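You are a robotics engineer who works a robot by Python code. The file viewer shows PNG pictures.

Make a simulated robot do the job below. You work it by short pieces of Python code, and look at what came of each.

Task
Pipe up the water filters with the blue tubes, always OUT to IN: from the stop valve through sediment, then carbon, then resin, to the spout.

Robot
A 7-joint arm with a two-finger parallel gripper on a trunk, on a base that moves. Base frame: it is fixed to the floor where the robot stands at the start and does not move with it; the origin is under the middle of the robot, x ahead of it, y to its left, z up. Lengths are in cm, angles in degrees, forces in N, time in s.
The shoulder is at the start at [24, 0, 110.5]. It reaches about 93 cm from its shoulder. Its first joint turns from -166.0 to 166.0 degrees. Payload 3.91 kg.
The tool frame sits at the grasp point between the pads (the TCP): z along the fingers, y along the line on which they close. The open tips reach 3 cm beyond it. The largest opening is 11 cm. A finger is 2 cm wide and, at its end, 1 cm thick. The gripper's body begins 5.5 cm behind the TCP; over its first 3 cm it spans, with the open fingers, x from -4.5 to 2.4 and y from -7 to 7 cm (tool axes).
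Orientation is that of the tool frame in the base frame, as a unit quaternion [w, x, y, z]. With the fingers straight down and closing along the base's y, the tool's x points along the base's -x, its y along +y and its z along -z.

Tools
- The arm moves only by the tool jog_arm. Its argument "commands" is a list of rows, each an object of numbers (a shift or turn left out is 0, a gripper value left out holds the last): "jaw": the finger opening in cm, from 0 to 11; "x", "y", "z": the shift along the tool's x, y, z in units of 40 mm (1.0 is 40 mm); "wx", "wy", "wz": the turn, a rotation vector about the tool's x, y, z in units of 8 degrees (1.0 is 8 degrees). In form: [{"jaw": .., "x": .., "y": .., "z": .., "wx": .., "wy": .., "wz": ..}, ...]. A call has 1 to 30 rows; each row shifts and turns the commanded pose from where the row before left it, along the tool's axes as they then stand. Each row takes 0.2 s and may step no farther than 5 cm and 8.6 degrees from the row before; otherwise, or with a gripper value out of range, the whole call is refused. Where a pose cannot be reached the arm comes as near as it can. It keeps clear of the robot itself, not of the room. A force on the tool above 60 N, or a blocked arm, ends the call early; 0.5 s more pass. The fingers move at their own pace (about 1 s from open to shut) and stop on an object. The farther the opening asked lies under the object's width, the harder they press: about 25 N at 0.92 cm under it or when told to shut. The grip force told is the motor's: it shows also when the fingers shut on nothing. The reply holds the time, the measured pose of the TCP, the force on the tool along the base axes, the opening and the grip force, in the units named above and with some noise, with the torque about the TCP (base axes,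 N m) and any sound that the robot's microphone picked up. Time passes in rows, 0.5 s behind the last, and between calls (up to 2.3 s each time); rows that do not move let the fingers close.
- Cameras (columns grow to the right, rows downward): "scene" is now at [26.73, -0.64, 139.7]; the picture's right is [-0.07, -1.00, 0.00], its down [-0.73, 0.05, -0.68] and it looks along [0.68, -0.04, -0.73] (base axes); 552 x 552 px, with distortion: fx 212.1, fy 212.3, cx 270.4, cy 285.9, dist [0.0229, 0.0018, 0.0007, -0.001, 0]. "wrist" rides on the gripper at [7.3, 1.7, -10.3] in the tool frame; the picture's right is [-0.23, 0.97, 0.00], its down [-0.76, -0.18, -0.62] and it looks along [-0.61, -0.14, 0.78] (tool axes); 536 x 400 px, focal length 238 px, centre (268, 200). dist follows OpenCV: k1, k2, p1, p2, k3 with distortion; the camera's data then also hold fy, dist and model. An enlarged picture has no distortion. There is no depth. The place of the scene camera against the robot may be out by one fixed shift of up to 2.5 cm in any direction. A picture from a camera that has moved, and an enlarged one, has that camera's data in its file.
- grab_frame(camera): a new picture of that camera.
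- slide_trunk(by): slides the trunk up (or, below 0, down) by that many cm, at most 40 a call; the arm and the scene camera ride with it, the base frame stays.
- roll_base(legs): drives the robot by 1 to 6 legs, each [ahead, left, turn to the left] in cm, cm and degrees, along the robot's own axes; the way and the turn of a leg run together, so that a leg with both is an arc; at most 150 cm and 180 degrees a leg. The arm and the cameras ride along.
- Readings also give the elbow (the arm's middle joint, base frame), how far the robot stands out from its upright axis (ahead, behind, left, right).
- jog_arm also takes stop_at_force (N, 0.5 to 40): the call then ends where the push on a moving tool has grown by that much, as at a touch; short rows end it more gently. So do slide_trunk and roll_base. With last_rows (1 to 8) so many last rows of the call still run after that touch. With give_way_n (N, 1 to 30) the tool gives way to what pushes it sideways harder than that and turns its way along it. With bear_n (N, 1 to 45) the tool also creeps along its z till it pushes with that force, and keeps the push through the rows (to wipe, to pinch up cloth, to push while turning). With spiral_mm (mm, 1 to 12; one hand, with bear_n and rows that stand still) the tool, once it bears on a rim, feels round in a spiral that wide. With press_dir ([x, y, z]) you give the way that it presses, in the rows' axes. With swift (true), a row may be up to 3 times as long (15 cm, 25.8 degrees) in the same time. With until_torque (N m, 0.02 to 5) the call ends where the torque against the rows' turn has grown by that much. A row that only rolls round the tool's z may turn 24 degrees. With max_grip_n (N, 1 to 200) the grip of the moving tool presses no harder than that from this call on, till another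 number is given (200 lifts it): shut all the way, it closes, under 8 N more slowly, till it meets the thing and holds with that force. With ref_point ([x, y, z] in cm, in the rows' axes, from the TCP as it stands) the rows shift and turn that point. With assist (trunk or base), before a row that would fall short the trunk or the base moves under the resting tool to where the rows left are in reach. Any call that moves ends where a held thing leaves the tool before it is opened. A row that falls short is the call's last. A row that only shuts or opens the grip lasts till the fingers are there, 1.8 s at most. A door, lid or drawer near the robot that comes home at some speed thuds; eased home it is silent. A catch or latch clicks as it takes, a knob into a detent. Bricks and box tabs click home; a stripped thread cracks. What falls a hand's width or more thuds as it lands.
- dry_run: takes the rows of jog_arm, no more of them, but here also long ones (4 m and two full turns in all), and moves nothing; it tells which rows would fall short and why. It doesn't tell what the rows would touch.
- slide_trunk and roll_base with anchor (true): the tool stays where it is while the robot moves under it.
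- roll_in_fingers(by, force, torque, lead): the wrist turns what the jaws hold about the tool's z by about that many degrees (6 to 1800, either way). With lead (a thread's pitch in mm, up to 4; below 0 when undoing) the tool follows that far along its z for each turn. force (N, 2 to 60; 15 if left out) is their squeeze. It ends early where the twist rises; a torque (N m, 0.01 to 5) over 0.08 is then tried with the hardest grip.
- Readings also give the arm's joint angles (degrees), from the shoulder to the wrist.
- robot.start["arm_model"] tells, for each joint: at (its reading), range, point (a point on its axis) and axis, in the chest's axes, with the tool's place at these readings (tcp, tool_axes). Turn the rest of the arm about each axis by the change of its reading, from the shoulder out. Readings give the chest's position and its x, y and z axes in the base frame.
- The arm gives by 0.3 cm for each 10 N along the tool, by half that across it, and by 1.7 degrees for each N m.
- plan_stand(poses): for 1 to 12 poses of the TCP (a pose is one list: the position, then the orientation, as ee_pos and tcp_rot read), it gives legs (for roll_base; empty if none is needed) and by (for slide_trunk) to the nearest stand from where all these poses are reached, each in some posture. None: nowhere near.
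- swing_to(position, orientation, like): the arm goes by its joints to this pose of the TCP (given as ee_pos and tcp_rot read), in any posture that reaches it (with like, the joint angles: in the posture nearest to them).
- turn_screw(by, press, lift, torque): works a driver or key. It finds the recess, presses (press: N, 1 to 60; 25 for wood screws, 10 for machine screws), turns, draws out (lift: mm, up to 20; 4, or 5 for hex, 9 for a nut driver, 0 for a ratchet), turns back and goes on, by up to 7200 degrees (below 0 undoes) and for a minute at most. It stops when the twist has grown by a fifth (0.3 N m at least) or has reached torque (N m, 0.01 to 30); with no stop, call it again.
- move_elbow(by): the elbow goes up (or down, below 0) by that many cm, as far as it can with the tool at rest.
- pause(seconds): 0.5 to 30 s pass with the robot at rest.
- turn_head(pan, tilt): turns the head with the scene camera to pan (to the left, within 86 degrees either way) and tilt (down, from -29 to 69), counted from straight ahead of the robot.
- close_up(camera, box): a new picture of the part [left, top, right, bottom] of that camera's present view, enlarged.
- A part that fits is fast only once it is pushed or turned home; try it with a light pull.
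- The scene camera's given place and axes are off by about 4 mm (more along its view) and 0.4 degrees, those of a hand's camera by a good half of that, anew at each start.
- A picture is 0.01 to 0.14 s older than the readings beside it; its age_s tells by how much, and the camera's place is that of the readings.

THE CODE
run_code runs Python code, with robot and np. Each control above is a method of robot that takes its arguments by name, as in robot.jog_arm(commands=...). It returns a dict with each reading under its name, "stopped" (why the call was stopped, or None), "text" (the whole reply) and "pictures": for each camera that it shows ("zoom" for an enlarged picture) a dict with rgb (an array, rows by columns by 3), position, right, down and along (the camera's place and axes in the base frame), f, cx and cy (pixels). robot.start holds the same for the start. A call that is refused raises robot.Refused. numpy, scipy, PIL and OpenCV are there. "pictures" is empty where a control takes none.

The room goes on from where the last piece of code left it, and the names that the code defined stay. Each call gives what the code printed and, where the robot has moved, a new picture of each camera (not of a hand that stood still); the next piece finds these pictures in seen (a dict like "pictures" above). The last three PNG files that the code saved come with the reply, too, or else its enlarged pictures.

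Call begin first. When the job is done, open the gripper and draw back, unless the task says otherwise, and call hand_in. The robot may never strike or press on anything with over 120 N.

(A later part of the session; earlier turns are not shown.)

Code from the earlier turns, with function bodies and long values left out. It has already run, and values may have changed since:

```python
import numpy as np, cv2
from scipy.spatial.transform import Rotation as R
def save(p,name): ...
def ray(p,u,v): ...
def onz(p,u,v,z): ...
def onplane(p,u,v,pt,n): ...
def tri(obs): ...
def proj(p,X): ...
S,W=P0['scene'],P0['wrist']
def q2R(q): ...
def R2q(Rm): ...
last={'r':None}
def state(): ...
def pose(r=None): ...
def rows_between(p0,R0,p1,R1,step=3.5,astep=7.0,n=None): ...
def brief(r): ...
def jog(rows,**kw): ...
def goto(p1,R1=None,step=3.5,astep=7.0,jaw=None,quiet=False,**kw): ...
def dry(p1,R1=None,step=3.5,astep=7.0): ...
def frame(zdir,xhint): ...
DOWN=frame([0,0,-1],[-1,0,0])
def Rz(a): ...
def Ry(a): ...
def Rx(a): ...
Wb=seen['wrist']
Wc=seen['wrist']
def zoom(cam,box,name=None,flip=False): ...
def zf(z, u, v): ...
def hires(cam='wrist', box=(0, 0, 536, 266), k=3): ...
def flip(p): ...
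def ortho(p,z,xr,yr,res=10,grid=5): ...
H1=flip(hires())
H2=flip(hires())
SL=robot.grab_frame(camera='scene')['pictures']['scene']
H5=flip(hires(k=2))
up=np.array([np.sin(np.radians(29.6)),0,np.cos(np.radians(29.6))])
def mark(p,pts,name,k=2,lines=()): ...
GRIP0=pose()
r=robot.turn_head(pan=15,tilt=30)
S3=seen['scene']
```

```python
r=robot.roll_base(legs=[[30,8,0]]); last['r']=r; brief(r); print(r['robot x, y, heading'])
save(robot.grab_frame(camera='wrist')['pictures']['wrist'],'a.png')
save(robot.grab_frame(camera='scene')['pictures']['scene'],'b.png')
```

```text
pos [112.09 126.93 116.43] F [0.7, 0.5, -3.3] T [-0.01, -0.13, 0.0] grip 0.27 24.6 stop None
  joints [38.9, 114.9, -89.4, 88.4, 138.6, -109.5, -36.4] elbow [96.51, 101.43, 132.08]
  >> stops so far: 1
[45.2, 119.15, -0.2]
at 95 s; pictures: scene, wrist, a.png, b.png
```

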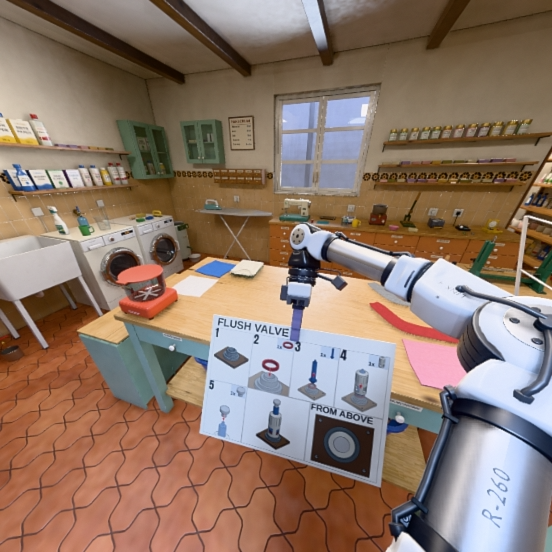

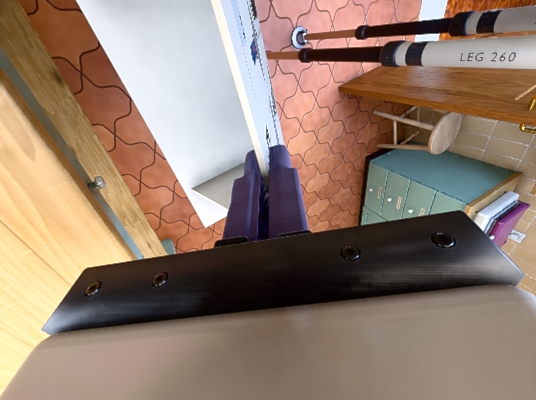

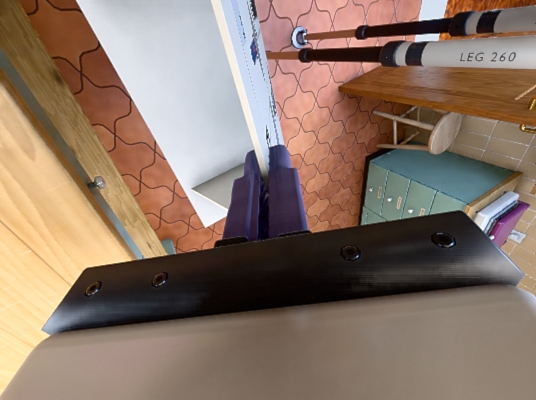

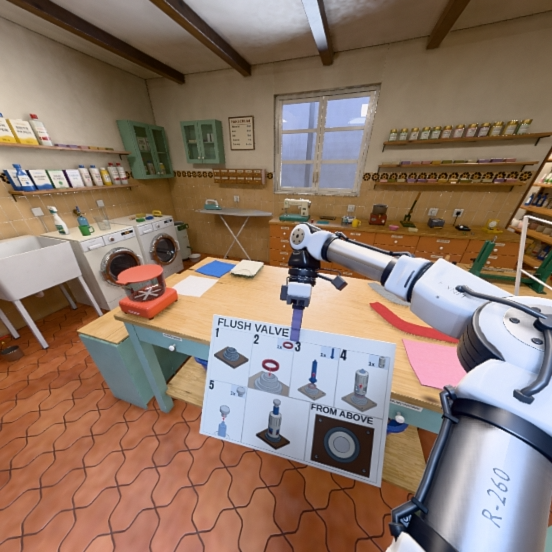

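```python
r=robot.roll_base(legs=[[34,0,0]],stop_at_force=4); last['r']=r; brief(r); print(r['robot x, y, heading'])
p,Rr=pose()
r=goto(p+[3,0,-1],GRIP0[1],step=1,stop_at_force=4)
```

```text
pos [146.22 127.17 116.36] F [0.4, -0.2, -3.2] T [0.05, -0.18, -0.04] grip 0.27 25.0 stop None
  joints [38.9, 114.9, -89.4, 88.4, 138.6, -109.5, -36.4] elbow [130.84, 101.54, 131.98]
  >> stops so far: 1
[79.08, 119.42, 0.2]
pos [149.25 127.31 115.59] F [-0.1, 0.2, -3.5] T [0.0, -0.16, 0.02] grip 0.27 24.6 stop None
  joints [35.2, 112.6, -91.0, 81.6, 135.5, -111.5, -38.6] elbow [132.3, 103.55, 130.52]
  >> joints allow a turn about the tool's z of: [220.0, -130.0]
  >> stops so far: 1
at 105 s; pictures: scene, wrist
```

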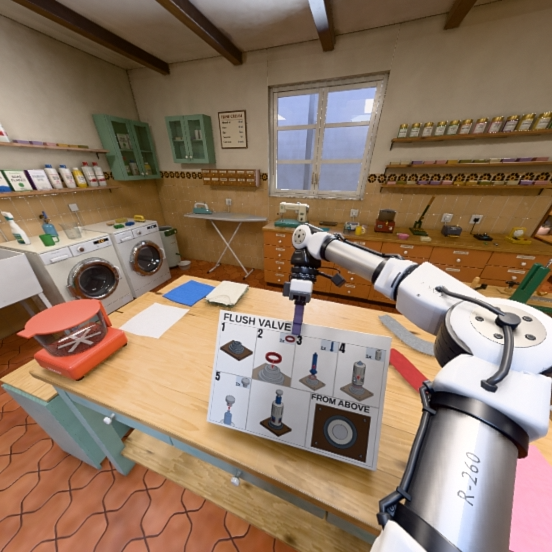

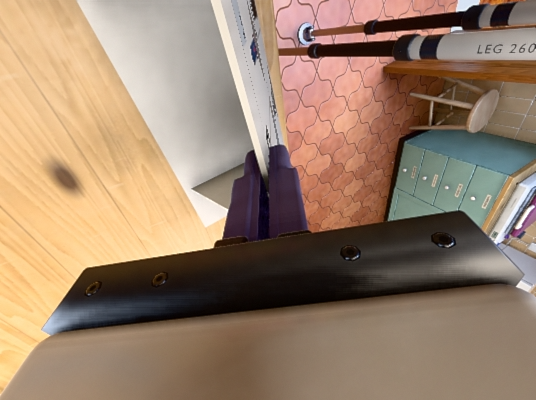

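```python
p,Rr=pose()
r=goto(p+[2,0,-1],GRIP0[1],step=1,stop_at_force=3)
p,Rr=pose()
r=goto(p+[0,0,-6],GRIP0[1],step=0.2,stop_at_force=2.5)
r=robot.pause(seconds=1); last['r']=r; brief(r)
```

```text
pos [151.15 127.29 114.67] F [-1.4, -0.2, -3.4] T [-0.01, -0.21, 0.0] grip 0.27 25.2 stop None
  joints [32.5, 111.2, -92.8, 76.7, 134.0, -112.7, -41.2] elbow [133.21, 104.4, 129.83]
  >> joints allow a turn about the tool's z of: [220.0, -130.0]
  >> stops so far: 1
pos [151.28 127.34 110.62] F [0.6, 0.1, -2.3] T [0.01, -0.16, 0.0] grip 0.27 25.1 stop stopped in row 23: the force on the tool changed by as much as was asked; the commanded pose now lies on the row's line, as far along as the tool got
  joints [32.9, 108.4, -94.7, 79.3, 131.0, -109.1, -41.1] elbow [133.79, 103.91, 128.06]
  >> joints allow a turn about the tool's z of: [220.0, -130.0]
  >> stops so far: 1
  >> stopped in row 23: the force on the tool changed by as much as was asked; the commanded pose now lies on the row's line, as far along as the tool got
pos [151.29 127.34 110.62] F [-0.4, 0.2, -1.6] T [0.01, -0.16, 0.01] grip 0.27 25.2 stop None
  joints [32.9, 108.4, -94.7, 79.3, 131.0, -109.1, -41.1] elbow [133.79, 103.91, 128.06]
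  >> mean force: [0.2, 0.08, -2.7]
  >> stops so far: 1
at 112 s; pictures: scene, wrist
```

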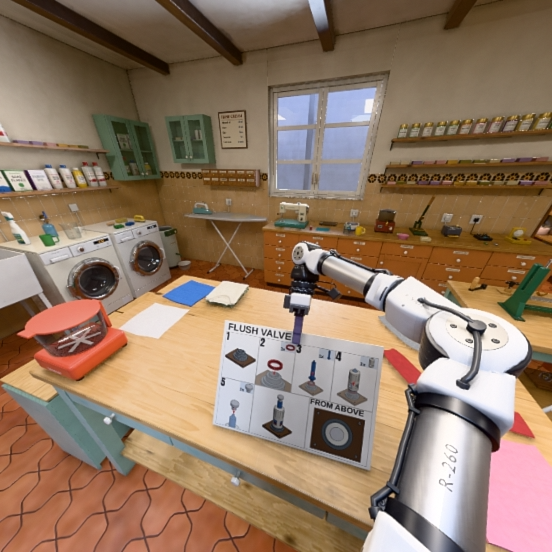

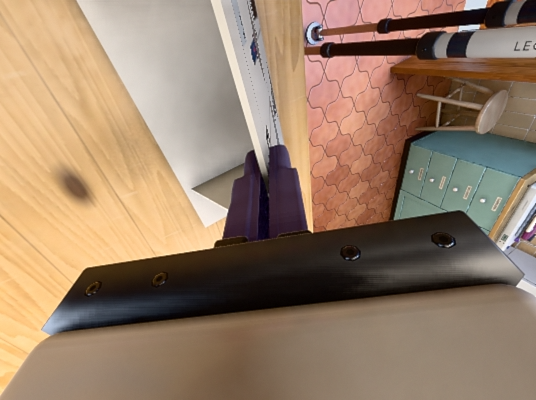

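```python
def shift(d,n=1,extra=0,**kw):
    p,Rr=pose(); dd=Rr.inv().apply(np.asarray(d,float))/4/n
    rows=[dict(x=float(dd[0]),y=float(dd[1]),z=float(dd[2])) for i in range(n)]+[dict() for i in range(extra)]
    return jog(rows,**kw)
for i in range(3):
    r=shift([0,0,-0.12],1,3); brief(r)
    if 'mean force' in r and r['mean force'][2]>-1: break
print(r.keys())
```

```text
pos [151.15 127.34 110.51] F [0.4, -0.8, -0.5] T [0.08, -0.02, -0.02] grip 0.27 24.7 stop None
  joints [33.0, 108.2, -94.7, 79.4, 131.0, -109.0, -41.1] elbow [133.96, 103.73, 128.03]
  >> mean force: [-0.09, -0.06, -2.1]
  >> joints allow a turn about the tool's z of: [220.0, -130.0]
  >> stops so far: 1
pos [151.21 127.33 110.48] F [2.4, 0.0, 2.1] T [0.09, 0.03, -0.06] grip 0.27 24.8 stop None
  joints [32.9, 108.0, -94.8, 79.3, 131.0, -109.2, -41.1] elbow [134.16, 103.63, 127.81]
  >> mean force: [1.82, -0.22, 1.66]
  >> joints allow a turn about the tool's z of: [220.0, -130.0]
  >> stops so far: 1
dict_keys(['stopped', 'text', 'clock', 'ee_pos', 'tcp_rot', 'ft_force', 'mean force', 'wrist_torque', 'grip_width', 'grip_force', 'joint angles', 'elbow', "joints allow a turn about the tool's z of", 'trunk travel left (down, up)', 'robot x, y, heading', 'stands out', 'chest position', 'chest axes', 'head pan, tilt', 'stops so far', 'pictures'])
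at 115 s; pictures: scene, wrist
```

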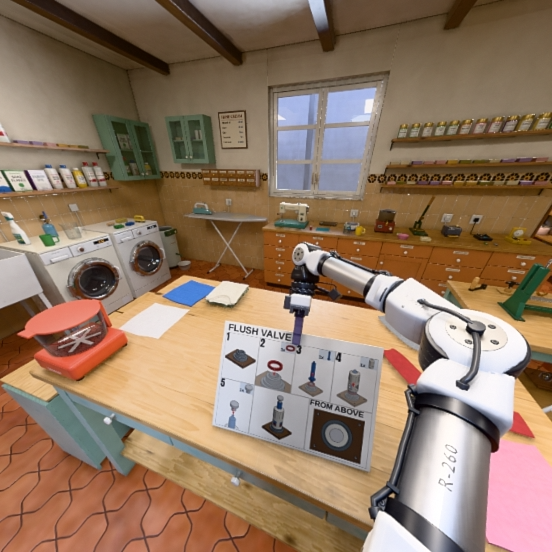

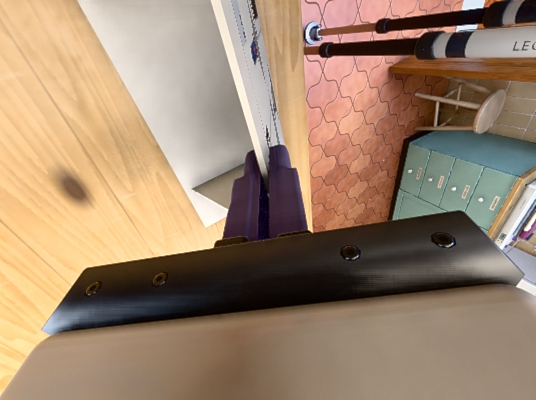

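```python
r=jog([dict(jaw=5.0),dict(),dict()]); brief(r)
PARK=pose(); PARKBASE=r['robot x, y, heading']; print(PARK[0],PARKBASE)
r=goto(PARK[0]+up*5.5,PARK[1],step=1.0,stop_at_force=5)
p,Rr=pose()
r=goto([150,127.3,124],Rz(90)*DOWN,step=2,astep=6)
r=goto([138,120,126],Rz(60)*DOWN)
```

```text
pos [151.28 127.29 110.81] F [0.6, 0.3, -0.4] T [0.02, 0.01, -0.02] grip 4.94 0.1 stop None
  joints [32.9, 108.2, -94.4, 79.1, 131.1, -109.6, -41.1] elbow [133.84, 103.78, 128.05]
  >> mean force: [0.16, 0.16, -0.01]
  >> joints allow a turn about the tool's z of: [220.0, -130.0]
  >> stops so far: 1
[151.28 127.29 110.81] [79.08, 119.42, 0.2]
pos [153.87 127.37 115.43] F [0.2, 0.3, 0.2] T [-0.03, 0.0, 0.01] grip 4.94 0.0 stop None
  joints [28.2, 111.3, -94.8, 68.2, 132.5, -115.5, -45.0] elbow [134.47, 107.02, 129.83]
  >> joints allow a turn about the tool's z of: [220.0, -120.0]
  >> stops so far: 1
pos [149.98 127.45 123.71] F [-0.1, 0.2, 0.9] T [-0.02, -0.02, -0.01] grip 4.94 0.1 stop None
  joints [43.3, 116.6, -73.1, 92.5, 118.2, -103.9, -33.1] elbow [128.66, 100.14, 134.23]
  >> joints allow a turn about the tool's z of: [210.0, -140.0]
  >> stops so far: 1
pos [138.04 119.67 125.86] F [0.2, 0.1, -0.7] T [-0.01, 0.01, 0.04] grip 4.94 0.0 stop None
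  joints [66.8, 116.0, -57.3, 113.3, 127.7, -105.7, -0.3] elbow [118.35, 91.46, 134.42]
  >> joints allow a turn about the tool's z of: [20.0, -170.0]
  >> stops so far: 1
at 124 s; pictures: scene, wrist
```

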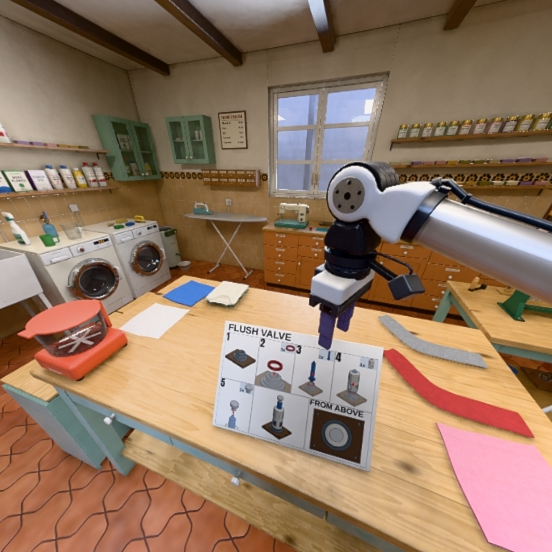

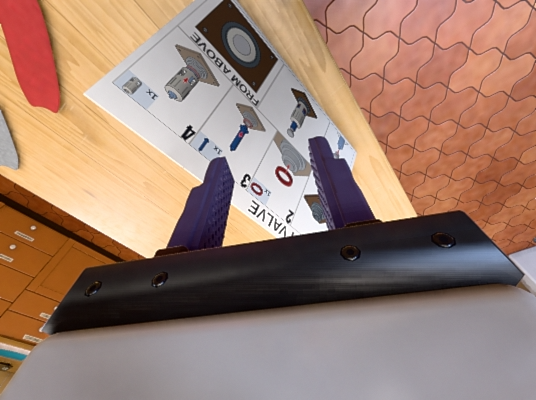

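```python
def base_to(x,y,h=0,**kw):
    bx,by,bh=last['r']['robot x, y, heading']; c,s=np.cos(np.radians(bh)),np.sin(np.radians(bh))
    dx,dy=x-bx,y-by
    r=robot.roll_base(legs=[[float(c*dx+s*dy),float(-s*dx+c*dy),float(h-bh)]],**kw); last['r']=r
    print('base',r['robot x, y, heading'],r['stopped']); return r
base_to(45,118); base_to(12,110); base_to(10,65); base_to(8,25)
r=robot.turn_head(pan=10,tilt=42)
r=state()
r=goto([66,0,126],DOWN,jaw=11)
```

```text
base [44.15, 118.09, 0.2] None
base [12.37, 109.91, -0.4] None
base [10.1, 66.12, -0.2] None
base [8.1, 25.27, -0.1] None
pos [ 66.02  -0.09 126.33] F [-0.7, 0.3, -0.3] T [0.02, -0.01, 0.02] grip 10.96 0.1 stop None
  joints [91.9, 111.0, -61.3, 99.2, 117.7, -112.6, 18.6] elbow [33.96, -7.8, 131.36]
  >> joints allow a turn about the tool's z of: [0.0, -190.0]
  >> stops so far: 1
at 141 s; pictures: scene, wrist
```

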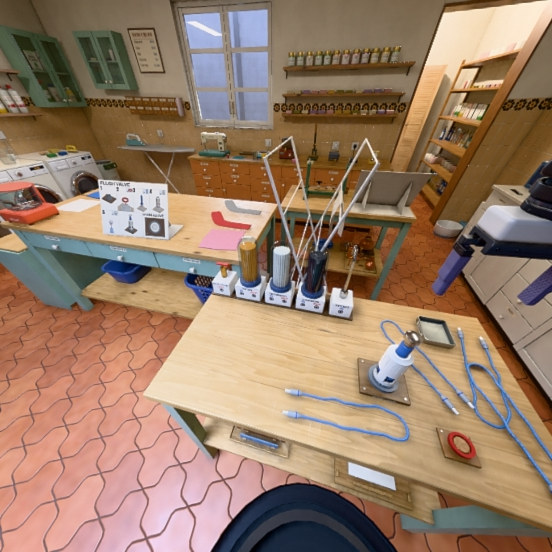

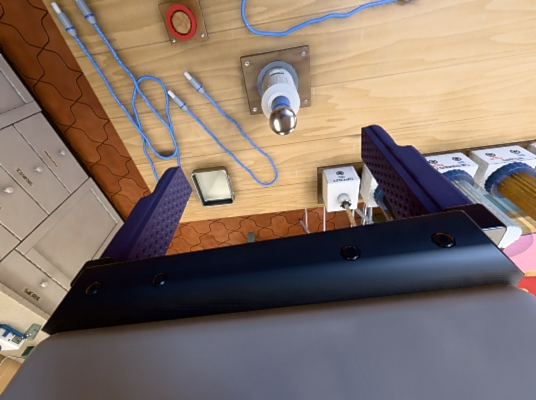

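```python
z=zoom('scene',[205,225,365,335],'a.png')
r=goto([70,36,122],DOWN)
Rv=Ry(-25)*DOWN
r=goto([80,36,103],Rv)
H6=flip(hires(k=3)); save(H6,'h6.png')
```

```text
pos [ 69.86  36.09 121.68] F [-0.5, -0.1, -0.1] T [-0.01, 0.02, -0.01] grip 10.96 0.0 stop None
  joints [47.9, 114.6, -66.0, 110.9, 122.1, -101.6, 71.7] elbow [56.0, 3.84, 133.48]
  >> joints allow a turn about the tool's z of: [100.0, -250.0]
  >> stops so far: 1
pos [ 80.24  35.9  102.94] F [0.0, 0.3, -0.7] T [0.02, 0.0, 0.04] grip 10.96 0.0 stop None
  joints [47.2, 103.2, -89.9, 122.1, 76.8, -76.8, 78.4] elbow [58.59, 2.23, 125.12]
  >> joints allow a turn about the tool's z of: [110.0, -250.0]
  >> stops so far: 1
at 146 s; pictures: scene, wrist, a.png, h6.png
```

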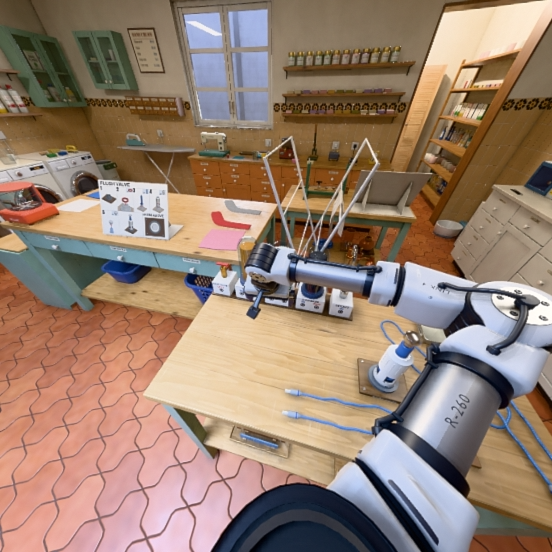

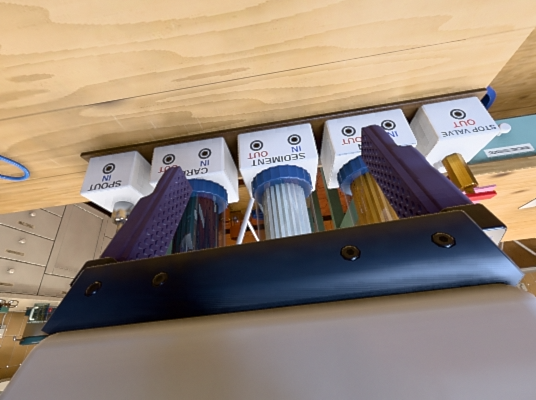

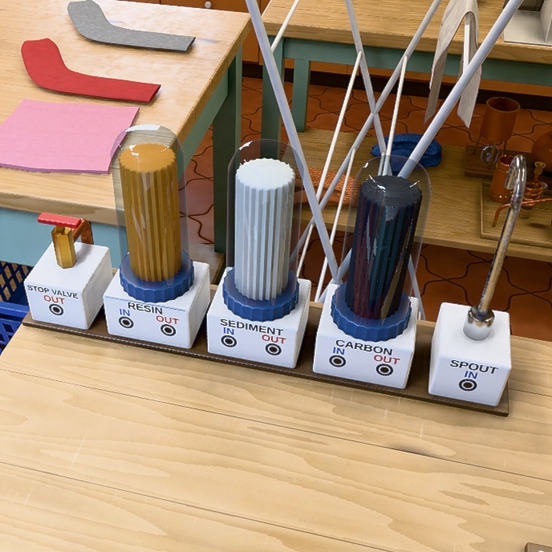

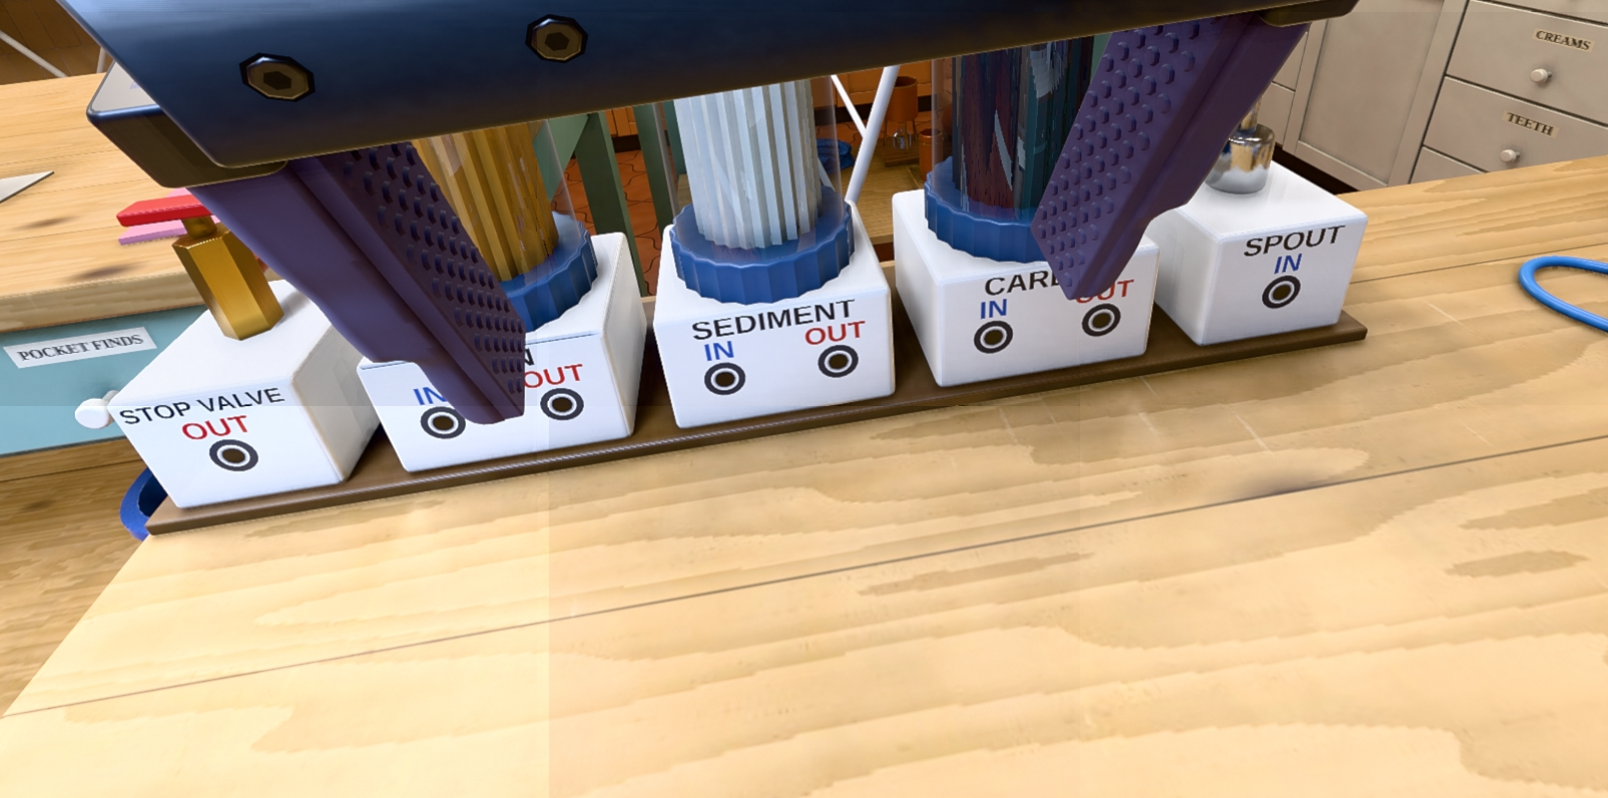

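```python
names=['V_OUT','R_IN','R_OUT','S_IN','S_OUT','C_IN','C_OUT','SP_IN']
uv6=[(233,455),(442,423),(562,404),(724,379),(838,361),(993,337),(1101,320),(1281,291)]
yaw0=np.radians(-4.35); nrm=np.array([np.cos(yaw0),np.sin(yaw0),0]); lat=np.array([-np.sin(yaw0),np.cos(yaw0),0])
PORT={n:onplane(H6,*uv,[96.68,59.44,87.35],nrm) for n,uv in zip(names,uv6)}
for n in names: print(n,PORT[n])
def zoom_at(cam,X,half=44,base=None):
    b=base or robot.grab_frame(camera=cam)['pictures'][cam]
    u,v=proj(b,X); H,W_=b['rgb'].shape[:2]; hw=half; hh=half*H/W_
    u=min(max(u,hw),W_-hw); v=min(max(v,hh),H-hh)
    return robot.close_up(camera=cam,box=[int(u-hw),int(v-hh),int(u+hw),int(v+hh)])['pictures']['zoom']
z=zoom_at('wrist',(PORT['S_IN']+PORT['S_OUT'])/2); save(flip(z),'a.png')
```

```text
V_OUT [96.69 59.6  87.55]
R_IN [96.02 50.72 87.42]
R_OUT [95.61 45.43 87.37]
S_IN [95.06 38.1  87.27]
S_OUT [94.65 32.79 87.23]
C_IN [94.09 25.36 87.13]
C_OUT [93.68 20.04 87.08]
SP_IN [92.99 10.92 87.04]
at 146 s; pictures: a.png
```

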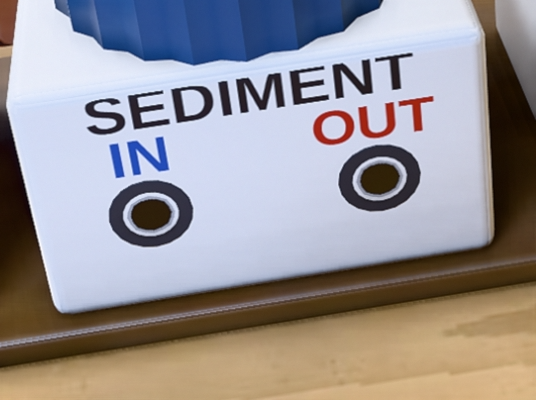

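```python
from scipy.optimize import least_squares
from scipy import ndimage
def projN(p,X):
    D=np.asarray(X,float)-np.asarray(p['position']); zz=D@np.asarray(p['along'])
    return p['cx']+p['f']*(D@np.asarray(p['right']))/zz, p['cy']+p['f']*(D@np.asarray(p['down']))/zz
def rect(p,c,e1,e2,half=2.0,res=50):
    t=np.arange(-half,half+1e-6,1/res); A,B=np.meshgrid(t,t)
    X=np.asarray(c)+A[...,None]*np.asarray(e1)+B[...,None]*np.asarray(e2)
    u,v=projN(p,X); return cv2.remap(np.asarray(p['rgb']).astype(np.uint8),u.astype(np.float32),v.astype(np.float32),cv2.INTER_LINEAR)
ZU=np.array([0,0,1.])
def find_ring(p,c,half=2.0,res=50):
    im=rect(p,c,-lat,-ZU,half,res); g=im.astype(float).max(2)
    n=int(half*res); yy,xx=np.mgrid[-60:61,-60:61]; rr=np.hypot(xx,yy)/res
    T=np.where((rr>0.66)&(rr<0.92),-1.0,0)+np.where((rr>0.98)&(rr<1.12),1.0,0); T[T<0]/=(T<0).sum(); T[T>0]/=(T>0).sum()
    sc=cv2.filter2D(g.astype(np.float32),-1,T.astype(np.float32)); sc[:55]=sc[-55:]=0; sc[:,:55]=sc[:,-55:]=0
    cy,cx=np.unravel_index(np.argmax(sc),sc.shape)
    if sc.max()<50: return None
    pts=[]; rs=np.arange(0.72,1.15,0.005)*res
    for a in np.radians(np.arange(0,360,6)):
        v=ndimage.map_coordinates(g,[cy+rs*np.sin(a),cx+rs*np.cos(a)],order=1); lo,hi=v[:15].mean(),v[-12:].mean()
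        if hi-lo<60: continue
        i=np.argmax(v>(lo+hi)/2); pts.append((cx+rs[i]*np.cos(a),cy+rs[i]*np.sin(a)))
    if len(pts)<42: return None
    pts=np.array(pts); s=least_squares(lambda q:np.hypot(pts[:,0]-q[0],pts[:,1]-q[1])-q[2],[cx,cy,0.95*res],loss='soft_l1')
    if np.median(np.abs(s.fun))>1.5: return None
    X=np.asarray(c)-lat*(s.x[0]-n)/res-ZU*(s.x[1]-n)/res
    return X,s.x[2]/res
OBS=[]
def observe_ports(H=None):
    r=state(); H=H or hires(k=3); n_=0
    for n in names:
        u,v=proj(H,PORT[n])
        if not(30<u<H['rgb'].shape[1]-30 and 30<v<H['rgb'].shape[0]-30): continue
        f=find_ring(H,PORT[n])
        if f is None: continue
        o=np.asarray(H['position']); d=f[0]-o; d/=np.linalg.norm(d)
        OBS.append(dict(n=n,o=o,d=d,R=pose()[1],view=len(set(x['view'] for x in OBS))-(1 if n_ else 0),rad=f[1]/np.linalg.norm(f[0]-o))); n_+=1
        print(n,f[0],round(f[1],3),end='; ')
    print(); return H
H=observe_ports(flip(H6))
for p_,R_ in [([84,52,99],Rz(-4)*Ry(-30)*DOWN),([80,55,104],Rz(-35)*Ry(-25)*DOWN),([84,36,97],Rz(-4)*Ry(-32)*DOWN),([84,24,102],Rz(20)*Ry(-20)*DOWN),([80,30,112],Rz(-4)*Ry(-10)*DOWN)]:
    r=goto(p_,R_,quiet=True); print(r['ee_pos'],r['elbow'],r['stopped']); observe_ports()
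```

```text
V_OUT [96.69 59.59 87.54] 0.94; R_IN [96.01 50.67 87.44] 0.942; R_OUT [95.62 45.44 87.38] 0.944; S_IN [95.05 38.07 87.3 ] 0.946; S_OUT [94.65 32.8  87.24] 0.95; C_IN [94.09 25.37 87.15] 0.953; C_OUT [93.68 20.06 87.1 ] 0.957; SP_IN [92.99 10.92 86.99] 0.964; 
[83.89, 52.2, 99.13] [66.6, 17.82, 122.79] None
V_OUT [96.68 59.44 87.6 ] 0.937; R_IN [96.   50.53 87.5 ] 0.941; R_OUT [95.6  45.3  87.44] 0.945; S_IN [95.04 37.91 87.36] 0.949; S_OUT [94.64 32.63 87.3 ] 0.953; C_IN [94.07 25.17 87.22] 0.957; C_OUT [93.67 19.83 87.16] 0.962; 
[80.08, 54.98, 104.03] [67.35, 24.2, 124.2] None
V_OUT [96.69 59.6  87.78] 0.933; R_IN [96.02 50.72 87.68] 0.933; R_OUT [95.62 45.51 87.62] 0.936; S_IN [95.06 38.17 87.53] 0.937; S_OUT [94.66 32.91 87.46] 0.942; C_IN [94.1  25.51 87.37] 0.945; C_OUT [93.7  20.21 87.3 ] 0.95; 
[83.99, 35.74, 97.26] [60.45, 3.72, 122.48] None
R_IN [96.01 50.63 87.62] 0.943; S_IN [95.06 38.09 87.49] 0.947; S_OUT [94.66 32.84 87.44] 0.949; C_IN [94.09 25.43 87.37] 0.955; C_OUT [93.69 20.13 87.32] 0.958; SP_IN [93.   11.02 87.23] 0.964; 
[83.84, 24.05, 102.02] [52.13, -3.83, 124.7] None
V_OUT [96.67 59.37 87.7 ] 0.934; R_IN [96.01 50.58 87.6 ] 0.934; S_IN [95.06 38.14 87.46] 0.941; S_OUT [94.66 32.93 87.4 ] 0.943; C_IN [94.1  25.57 87.31] 0.951; C_OUT [93.7  20.31 87.25] 0.954; SP_IN [93.01 11.25 87.15] 0.963; 
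[79.99, 29.99, 111.82] [55.41, 0.66, 129.56] None
V_OUT [96.71 59.77 87.54] 0.939; R_IN [96.03 50.87 87.4 ] 0.942; R_OUT [95.63 45.65 87.32] 0.941; S_IN [95.07 38.28 87.2 ] 0.948; S_OUT [94.67 33.01 87.12] 0.95; C_IN [94.1  25.57 87.01] 0.956; C_OUT [93.7  20.25 86.92] 0.961; SP_IN [93.   11.09 86.77] 0.964;
at 156 s; pictures: scene, wrist, 264_zoom.png, 265_zoom.png, 266_zoom.png
```

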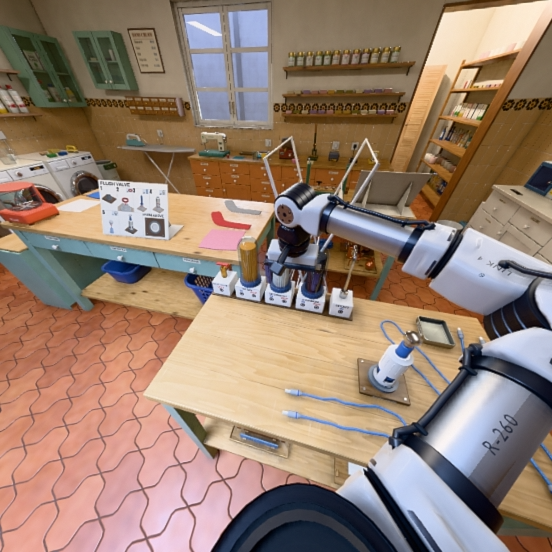

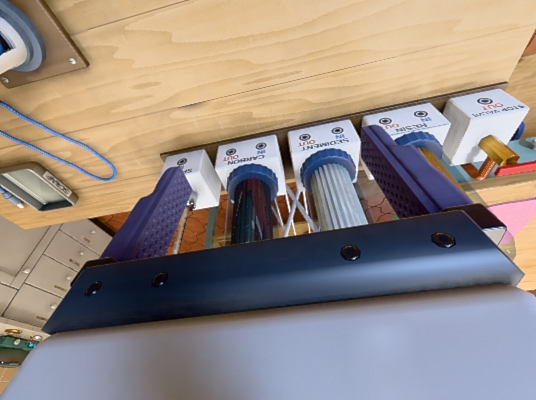

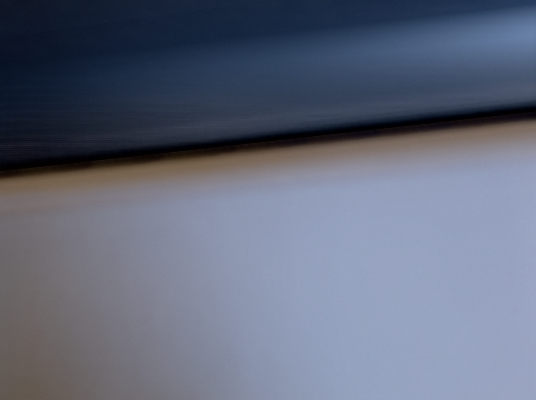

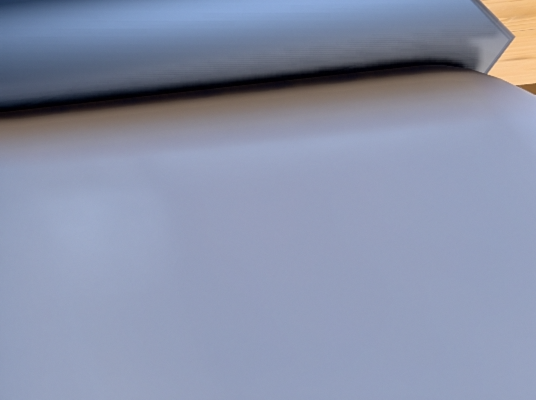

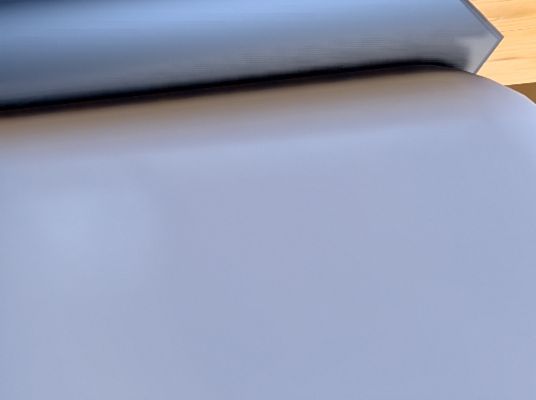

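```python
def rig(q):
    c=q[:3]; yw=q[3]; l=np.array([-np.sin(yw),np.cos(yw),0]); offs=np.r_[0,q[4:11]]
    return {n:c+l*o for n,o in zip(names,offs)}
def fitcal(prior_t=0.25,prior_r=0.3):
    def res(q):
        P=rig(q); t=q[11:14]; w=q[14:17]; out=[]
        for ob in OBS:
            o=ob['o']+ob['R'].apply(t); d=R.from_rotvec(ob['R'].apply(np.radians(w))).apply(ob['d']); e=P[ob['n']]-o
            out+=list((e-d*(e@d))/0.04)
        return np.r_[out,t/prior_t,w/prior_r]
    q0=np.r_[PORT['V_OUT'],yaw0,[(PORT[n]-PORT['V_OUT'])@lat for n in names[1:]],np.zeros(6)]
    s=least_squares(res,q0); cov=np.linalg.inv(s.jac.T@s.jac)
    print('rms',np.sqrt(np.mean(s.fun[:-6]**2))*0.04,'origin',s.x[:3],'yaw',np.degrees(s.x[3]),'offs',s.x[4:11]); print('t',s.x[11:14],'w',s.x[14:17]); print('sd',np.sqrt(np.diag(cov)))
    return s
s=fitcal()
for n,v in rig(s.x).items(): print(n,v)
e=s.fun[:-6].reshape(-1,3)*0.04
for vv in range(6): print(vv,e[[i for i,o in enumerate(OBS) if o['view']==vv]].mean(0).round(3))
save(np.zeros((4,4,3)),'x.png')
```

```text
rms 0.03353239691025655 origin [96.98 59.23 87.99] yaw -4.823671402207922 offs [ -8.88 -14.07 -21.37 -26.56 -33.84 -39.03 -47.9 ]
t [-0.45 -0.06 -0.01] w [ 0.21 -0.22 -0.11]
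sd [0.04 0.05 0.1  0.   0.03 0.03 0.03 0.04 0.04 0.05 0.05 0.09 0.06 0.09
 0.05 0.08 0.06]
V_OUT [96.98 59.23 87.99]
R_IN [96.23 50.38 87.99]
R_OUT [95.8  45.21 87.99]
S_IN [95.18 37.94 87.99]
S_OUT [94.75 32.77 87.99]
C_IN [94.13 25.51 87.99]
C_OUT [93.7  20.34 87.99]
SP_IN [92.95 11.5  87.99]
0 [0.06 0.03 0.05]
1 [ 0.   -0.02  0.02]
2 [-0.04  0.01 -0.04]
3 [-0.    0.01 -0.01]
4 [-0.06 -0.01 -0.04]
5 [ 0.02 -0.02  0.01]
at 156 s; pictures: none, as the robot has not moved
```

```python
PORT=rig(s.x); yaw0=s.x[3]; YAW=np.degrees(yaw0); nrm=np.array([np.cos(yaw0),np.sin(yaw0),0]); lat=np.array([-np.sin(yaw0),np.cos(yaw0),0])
CT,CW=s.x[11:14].copy(),s.x[14:17].copy()
r=state(); w=robot.grab_frame(camera='wrist')['pictures']['wrist']
RCT=pose()[1].inv()*R.from_matrix(np.column_stack([w['right'],w['down'],w['along']]))
PCT=pose()[1].inv().apply(np.asarray(w['position'])-pose()[0]); print(PCT,RCT.as_matrix().T)
def cal(p):
    Rc=R.from_matrix(np.column_stack([p['right'],p['down'],p['along']])); Rt=Rc*RCT.inv()
    dR=R.from_rotvec(Rt.apply(np.radians(CW))); q=dict(p)
    q['tcp']=np.asarray(p['position'])-Rt.apply(PCT); q['Rt']=Rt
    q['position']=np.asarray(p['position'])+Rt.apply(CT)
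    for k in ('right','down','along'): q[k]=dR.apply(np.array(p[k],float))
    return q
def wr(): return cal(robot.grab_frame(camera='wrist')['pictures']['wrist'])
def wz(X,half=44):
    b=wr(); return cal(zoom_at('wrist',X,half,b))
def whires(k=3,box=(0,0,536,262)): return cal(hires('wrist',box,k))
AM=robot.start['arm_model']
def fk(j,r):
    pts=[np.array(p,float) for p in AM['point']]+[np.array(AM['tcp'],float)]; ax=[np.array(a,float) for a in AM['axis']]
    for i in range(7):
        Q=R.from_rotvec(ax[i]/np.linalg.norm(ax[i])*np.radians(j[i]-AM['at'][i]))
        for k in range(i+1,8): pts[k]=pts[i]+Q.apply(pts[k]-pts[i])
        for k in range(i+1,7): ax[k]=Q.apply(ax[k])
    A=np.array(r['chest axes']).T
    return [np.array(r['chest position'])+A@p for p in pts]
def segd(a,b,c,d,n=25):
    t=np.linspace(0,1,n)[:,None]; P=a+(b-a)*t; Q=c+(d-c)*t
    return np.linalg.norm(P[:,None]-Q[None],axis=2).min()
print('valve top',tri([(flip(cal(flip(H1))),483,675),(cal(Wb),308,70),(cal(Wc),400,104)]))
print('valve base',onz(flip(cal(flip(H2))),575,455,86))
print([p.round(1) for p in fk(r['joint angles'],r)],r['ee_pos'])
```

```text
[  7.53   1.66 -10.37] [[-0.23  0.97 -0.  ]
 [-0.76 -0.18 -0.62]
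 [-0.61 -0.14  0.78]]
valve top (array([ 70.32,   0.75, 105.9 ]), [0.2, 0.08, 0.14])
valve base [70.68  0.76 86.  ]
[array([ 32.2,  25.5, 127.1]), array([ 32.2,  25.5, 117.1]), array([ 38.5,  17.4, 120.6]), array([ 55.7,   0.9, 129.3]), array([ 64.3,   9.1, 131.1]), array([ 76.6,  30.3, 132.1]), array([ 77.8,  30.2, 125.2]), array([ 80.2,  30. , 111.9])] [80.09, 30.09, 111.8]
at 157 s; pictures: scene, wrist
```

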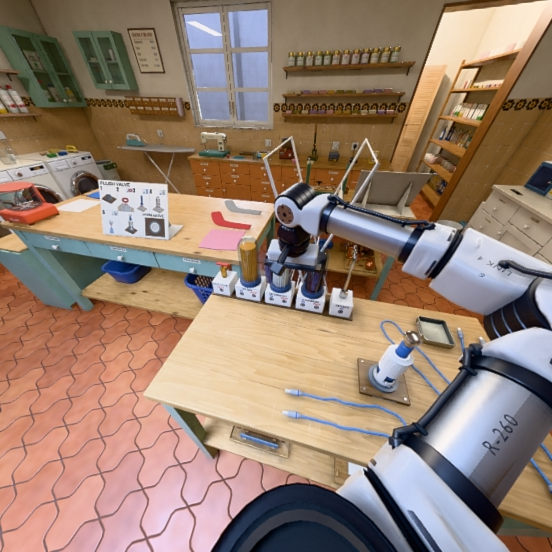

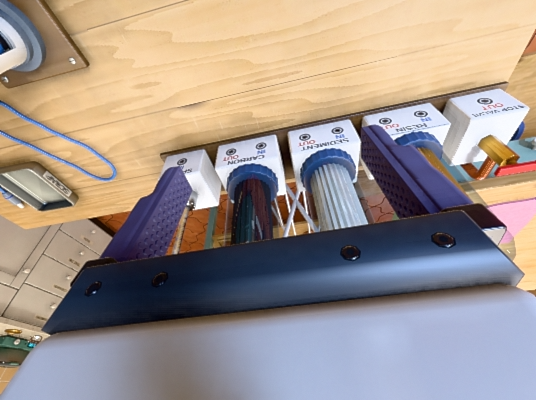

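```python
A=[];B=[]
for i in range(8):
    r=robot.pause(seconds=2); g=robot.grab_frame(camera='wrist'); w=g['pictures']['wrist']
    print(r['ee_pos'],r['tcp_rot'],np.array(w['position']),np.round(w['along'],4).tolist(),r['robot x, y, heading'],r['joint angles'])
print(g.keys())
```

```text
[80.09, 30.09, 111.79] [0.088, 0.034, 0.996, -0.003] [ 70.99  32.38 120.69] [0.7242, -0.1905, -0.6628] [8.1, 25.25, -0.1] [52.3, 108.9, -80.1, 110.0, 102.1, -87.9, 63.8]
[80.09, 30.09, 111.79] [0.088, 0.034, 0.996, -0.003] [ 70.99  32.38 120.69] [0.7241, -0.1905, -0.6628] [8.1, 25.25, -0.1] [52.3, 108.9, -80.1, 110.0, 102.1, -87.9, 63.8]
[80.09, 30.09, 111.79] [0.088, 0.034, 0.996, -0.003] [ 70.99  32.38 120.69] [0.7242, -0.1905, -0.6628] [8.1, 25.25, -0.1] [52.3, 108.9, -80.1, 110.0, 102.1, -87.9, 63.8]
[80.09, 30.09, 111.79] [0.088, 0.034, 0.996, -0.003] [ 70.99  32.38 120.69] [0.7242, -0.1905, -0.6628] [8.1, 25.25, -0.1] [52.3, 108.9, -80.1, 110.0, 102.1, -87.9, 63.8]
[80.09, 30.09, 111.79] [0.088, 0.034, 0.996, -0.003] [ 70.99  32.38 120.69] [0.7242, -0.1905, -0.6628] [8.1, 25.25, -0.1] [52.3, 108.9, -80.1, 110.0, 102.1, -87.9, 63.8]
[80.09, 30.09, 111.79] [0.088, 0.034, 0.996, -0.003] [ 70.99  32.38 120.69] [0.7242, -0.1905, -0.6628] [8.1, 25.25, -0.1] [52.3, 108.9, -80.1, 110.0, 102.1, -87.9, 63.8]
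[80.09, 30.09, 111.79] [0.088, 0.034, 0.996, -0.003] [ 70.99  32.38 120.69] [0.7242, -0.1905, -0.6628] [8.1, 25.25, -0.1] [52.3, 108.9, -80.1, 110.0, 102.1, -87.9, 63.8]
[80.09, 30.09, 111.79] [0.088, 0.034, 0.996, -0.003] [ 70.99  32.38 120.69] [0.7241, -0.1905, -0.6628] [8.1, 25.25, -0.1] [52.3, 108.9, -80.1, 110.0, 102.1, -87.9, 63.8]
dict_keys(['stopped', 'text', 'taken', 'pictures'])
at 173 s; pictures: scene, wrist
```

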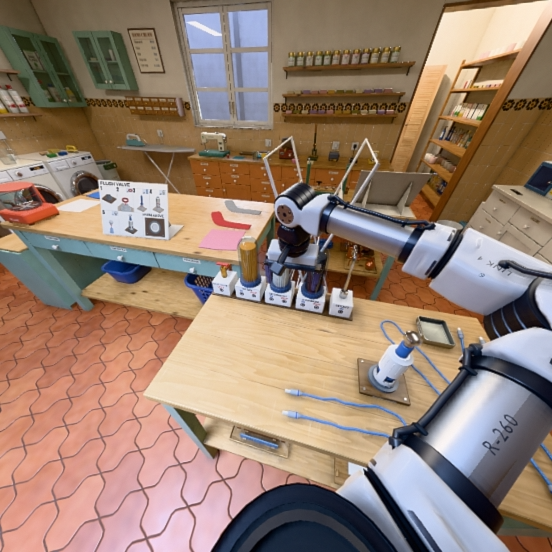

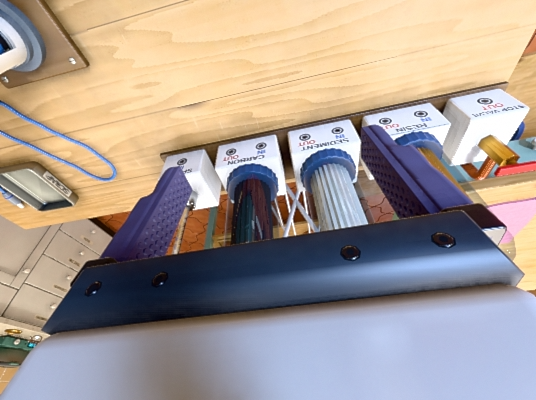

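```python
Rt0=R.from_matrix(np.array(AM['tool_axes']).T)
RCT=Rt0.inv()*R.from_matrix(np.column_stack([W['right'],W['down'],W['along']]))
PCT=np.array([7.3,1.7,-10.3]); PAIRS=[]
def tpose():
    w=wr(); 
    p,Rr=pose(); PAIRS.append(np.r_[Rr.inv().apply(w['tcp']-p),np.degrees((Rr.inv()*w['Rt']).as_rotvec())])
    return w['tcp'],w['Rt']
VALVE=(np.array([70.5,0.75,84.]),np.array([70.5,0.75,105.]))
def clear(r=None):
    r=r or last['r']; P=fk(r['joint angles'],r); p,Rr=pose(r)
    cam=p+Rr.apply([7.5,1.7,-11]); 
    segs=dict(upper=(P[1],P[3],7),fore=(P[3],P[5],6),wrist=(P[5],p+Rr.apply([0,0,-9]),5),cam=(cam,cam+Rr.apply([1,0,-3]),3.5),rail=(p+Rr.apply([-1,-7,-7]),p+Rr.apply([-1,7,-7]),4))
    return {k:round(segd(a,b,*VALVE)-rad-3.2,1) for k,(a,b,rad) in segs.items()}
def go(p1,R1=None,step=3.0,astep=6.0,jaw=None,chunk=6,verbose=True,**kw):
    p0,R0=tpose()
    if R1 is None: R1=R0
    rows=rows_between(p0,R0,p1,R1,step,astep)
    if jaw is not None: rows[0]['jaw']=jaw
    for i in range(0,len(rows),chunk):
        r=jog(rows[i:i+chunk],**kw); c=clear(r)
        if r['stopped'] or min(c.values())<2.5: print('HALT',r['stopped'],c); break
    if verbose: print('at',np.array(r['ee_pos']),'F',r['ft_force'],'grip',r['grip_width'],'j',r['joint angles'],'elbow',r['elbow'],'clear',min(c.values()))
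    return r
def G(yaw,tilt=25): return Rz(yaw)*Ry(-tilt)*DOWN
r=go([70,36,108],G(45,10),jaw=4)
r=go([62,30,100],G(90,0))
w=wz([60,27,84.8],half=90)
im=ortho(w,84.8,(54,65),(20,31),60,1); save(im,'a.png')
```

```text
at [ 70.22  36.   107.94] F [-0.3, 0.5, -0.1] grip 4.0 j [53.3, 100.9, -76.2, 127.7, 101.7, -85.3, 31.7] elbow [55.89, -0.51, 124.3] clear 14.3
at [ 61.96  29.93 100.32] F [0.2, -0.8, 0.8] grip 4.0 j [62.3, 94.6, -83.7, 141.2, 98.0, -90.6, -11.2] elbow [51.95, -4.42, 119.83] clear 13.1
at 178 s; pictures: scene, wrist, a.png
```

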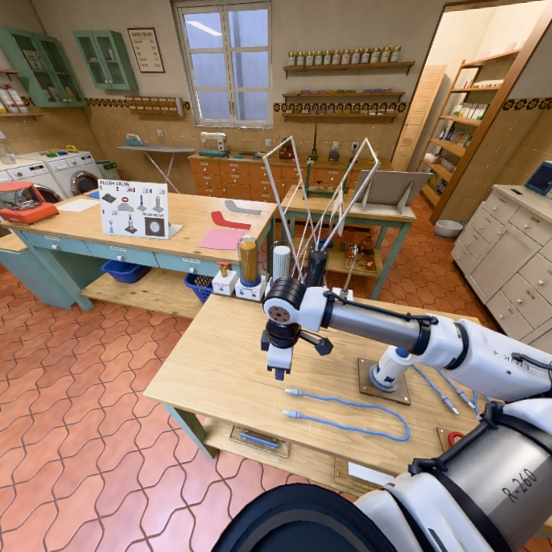

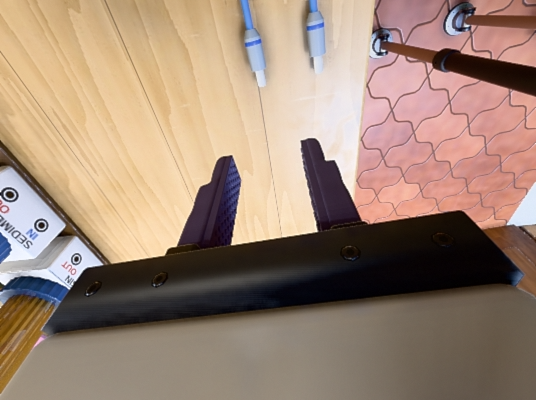

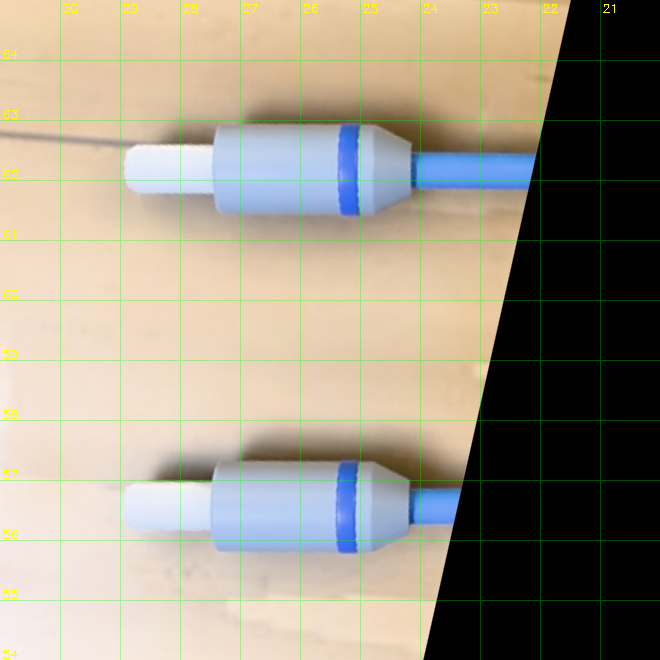

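```python
TABLE=84.0
def grasp_pose(tip,yaw,tilt=25,back=2.85,h=0.1):
    d=np.array([np.cos(np.radians(yaw)),np.sin(np.radians(yaw)),0]); Rg=G(yaw,tilt)
    E=np.array([tip[0],tip[1],TABLE+h+np.sin(np.radians(tilt))])-d*back
    return E-Rg.apply([0,0,3.0]),Rg
tipA=np.array([62.18,28.93]); 
pg,Rg=grasp_pose(tipA,90.0)
r=go(pg+[0,0,8],Rg,jaw=3.6)
r=go(pg+[0,0,2.0],Rg)
w=wz([62.2,27,84.75],half=70); print(w['tcp'],pg)
save(ortho(w,84.75,(59,65),(22,31),70,1),'a.png'); save(flip(w),'b.png')
```

```text
at [62.11 24.72 95.23] F [0.0, 0.1, -0.5] grip 3.64 j [87.9, 77.2, -91.4, 139.3, 96.3, -79.0, -39.2] elbow [36.94, -9.38, 109.33] clear 7.8
at [62.39 24.84 89.24] F [0.0, 0.3, 1.1] grip 3.64 j [88.6, 74.3, -101.3, 137.1, 87.5, -75.4, -42.4] elbow [36.25, -8.92, 106.44] clear 7.7
[62.33 24.88 89.1 ] [62.18 24.81 87.24]
at 181 s; pictures: scene, wrist, a.png, b.png
```

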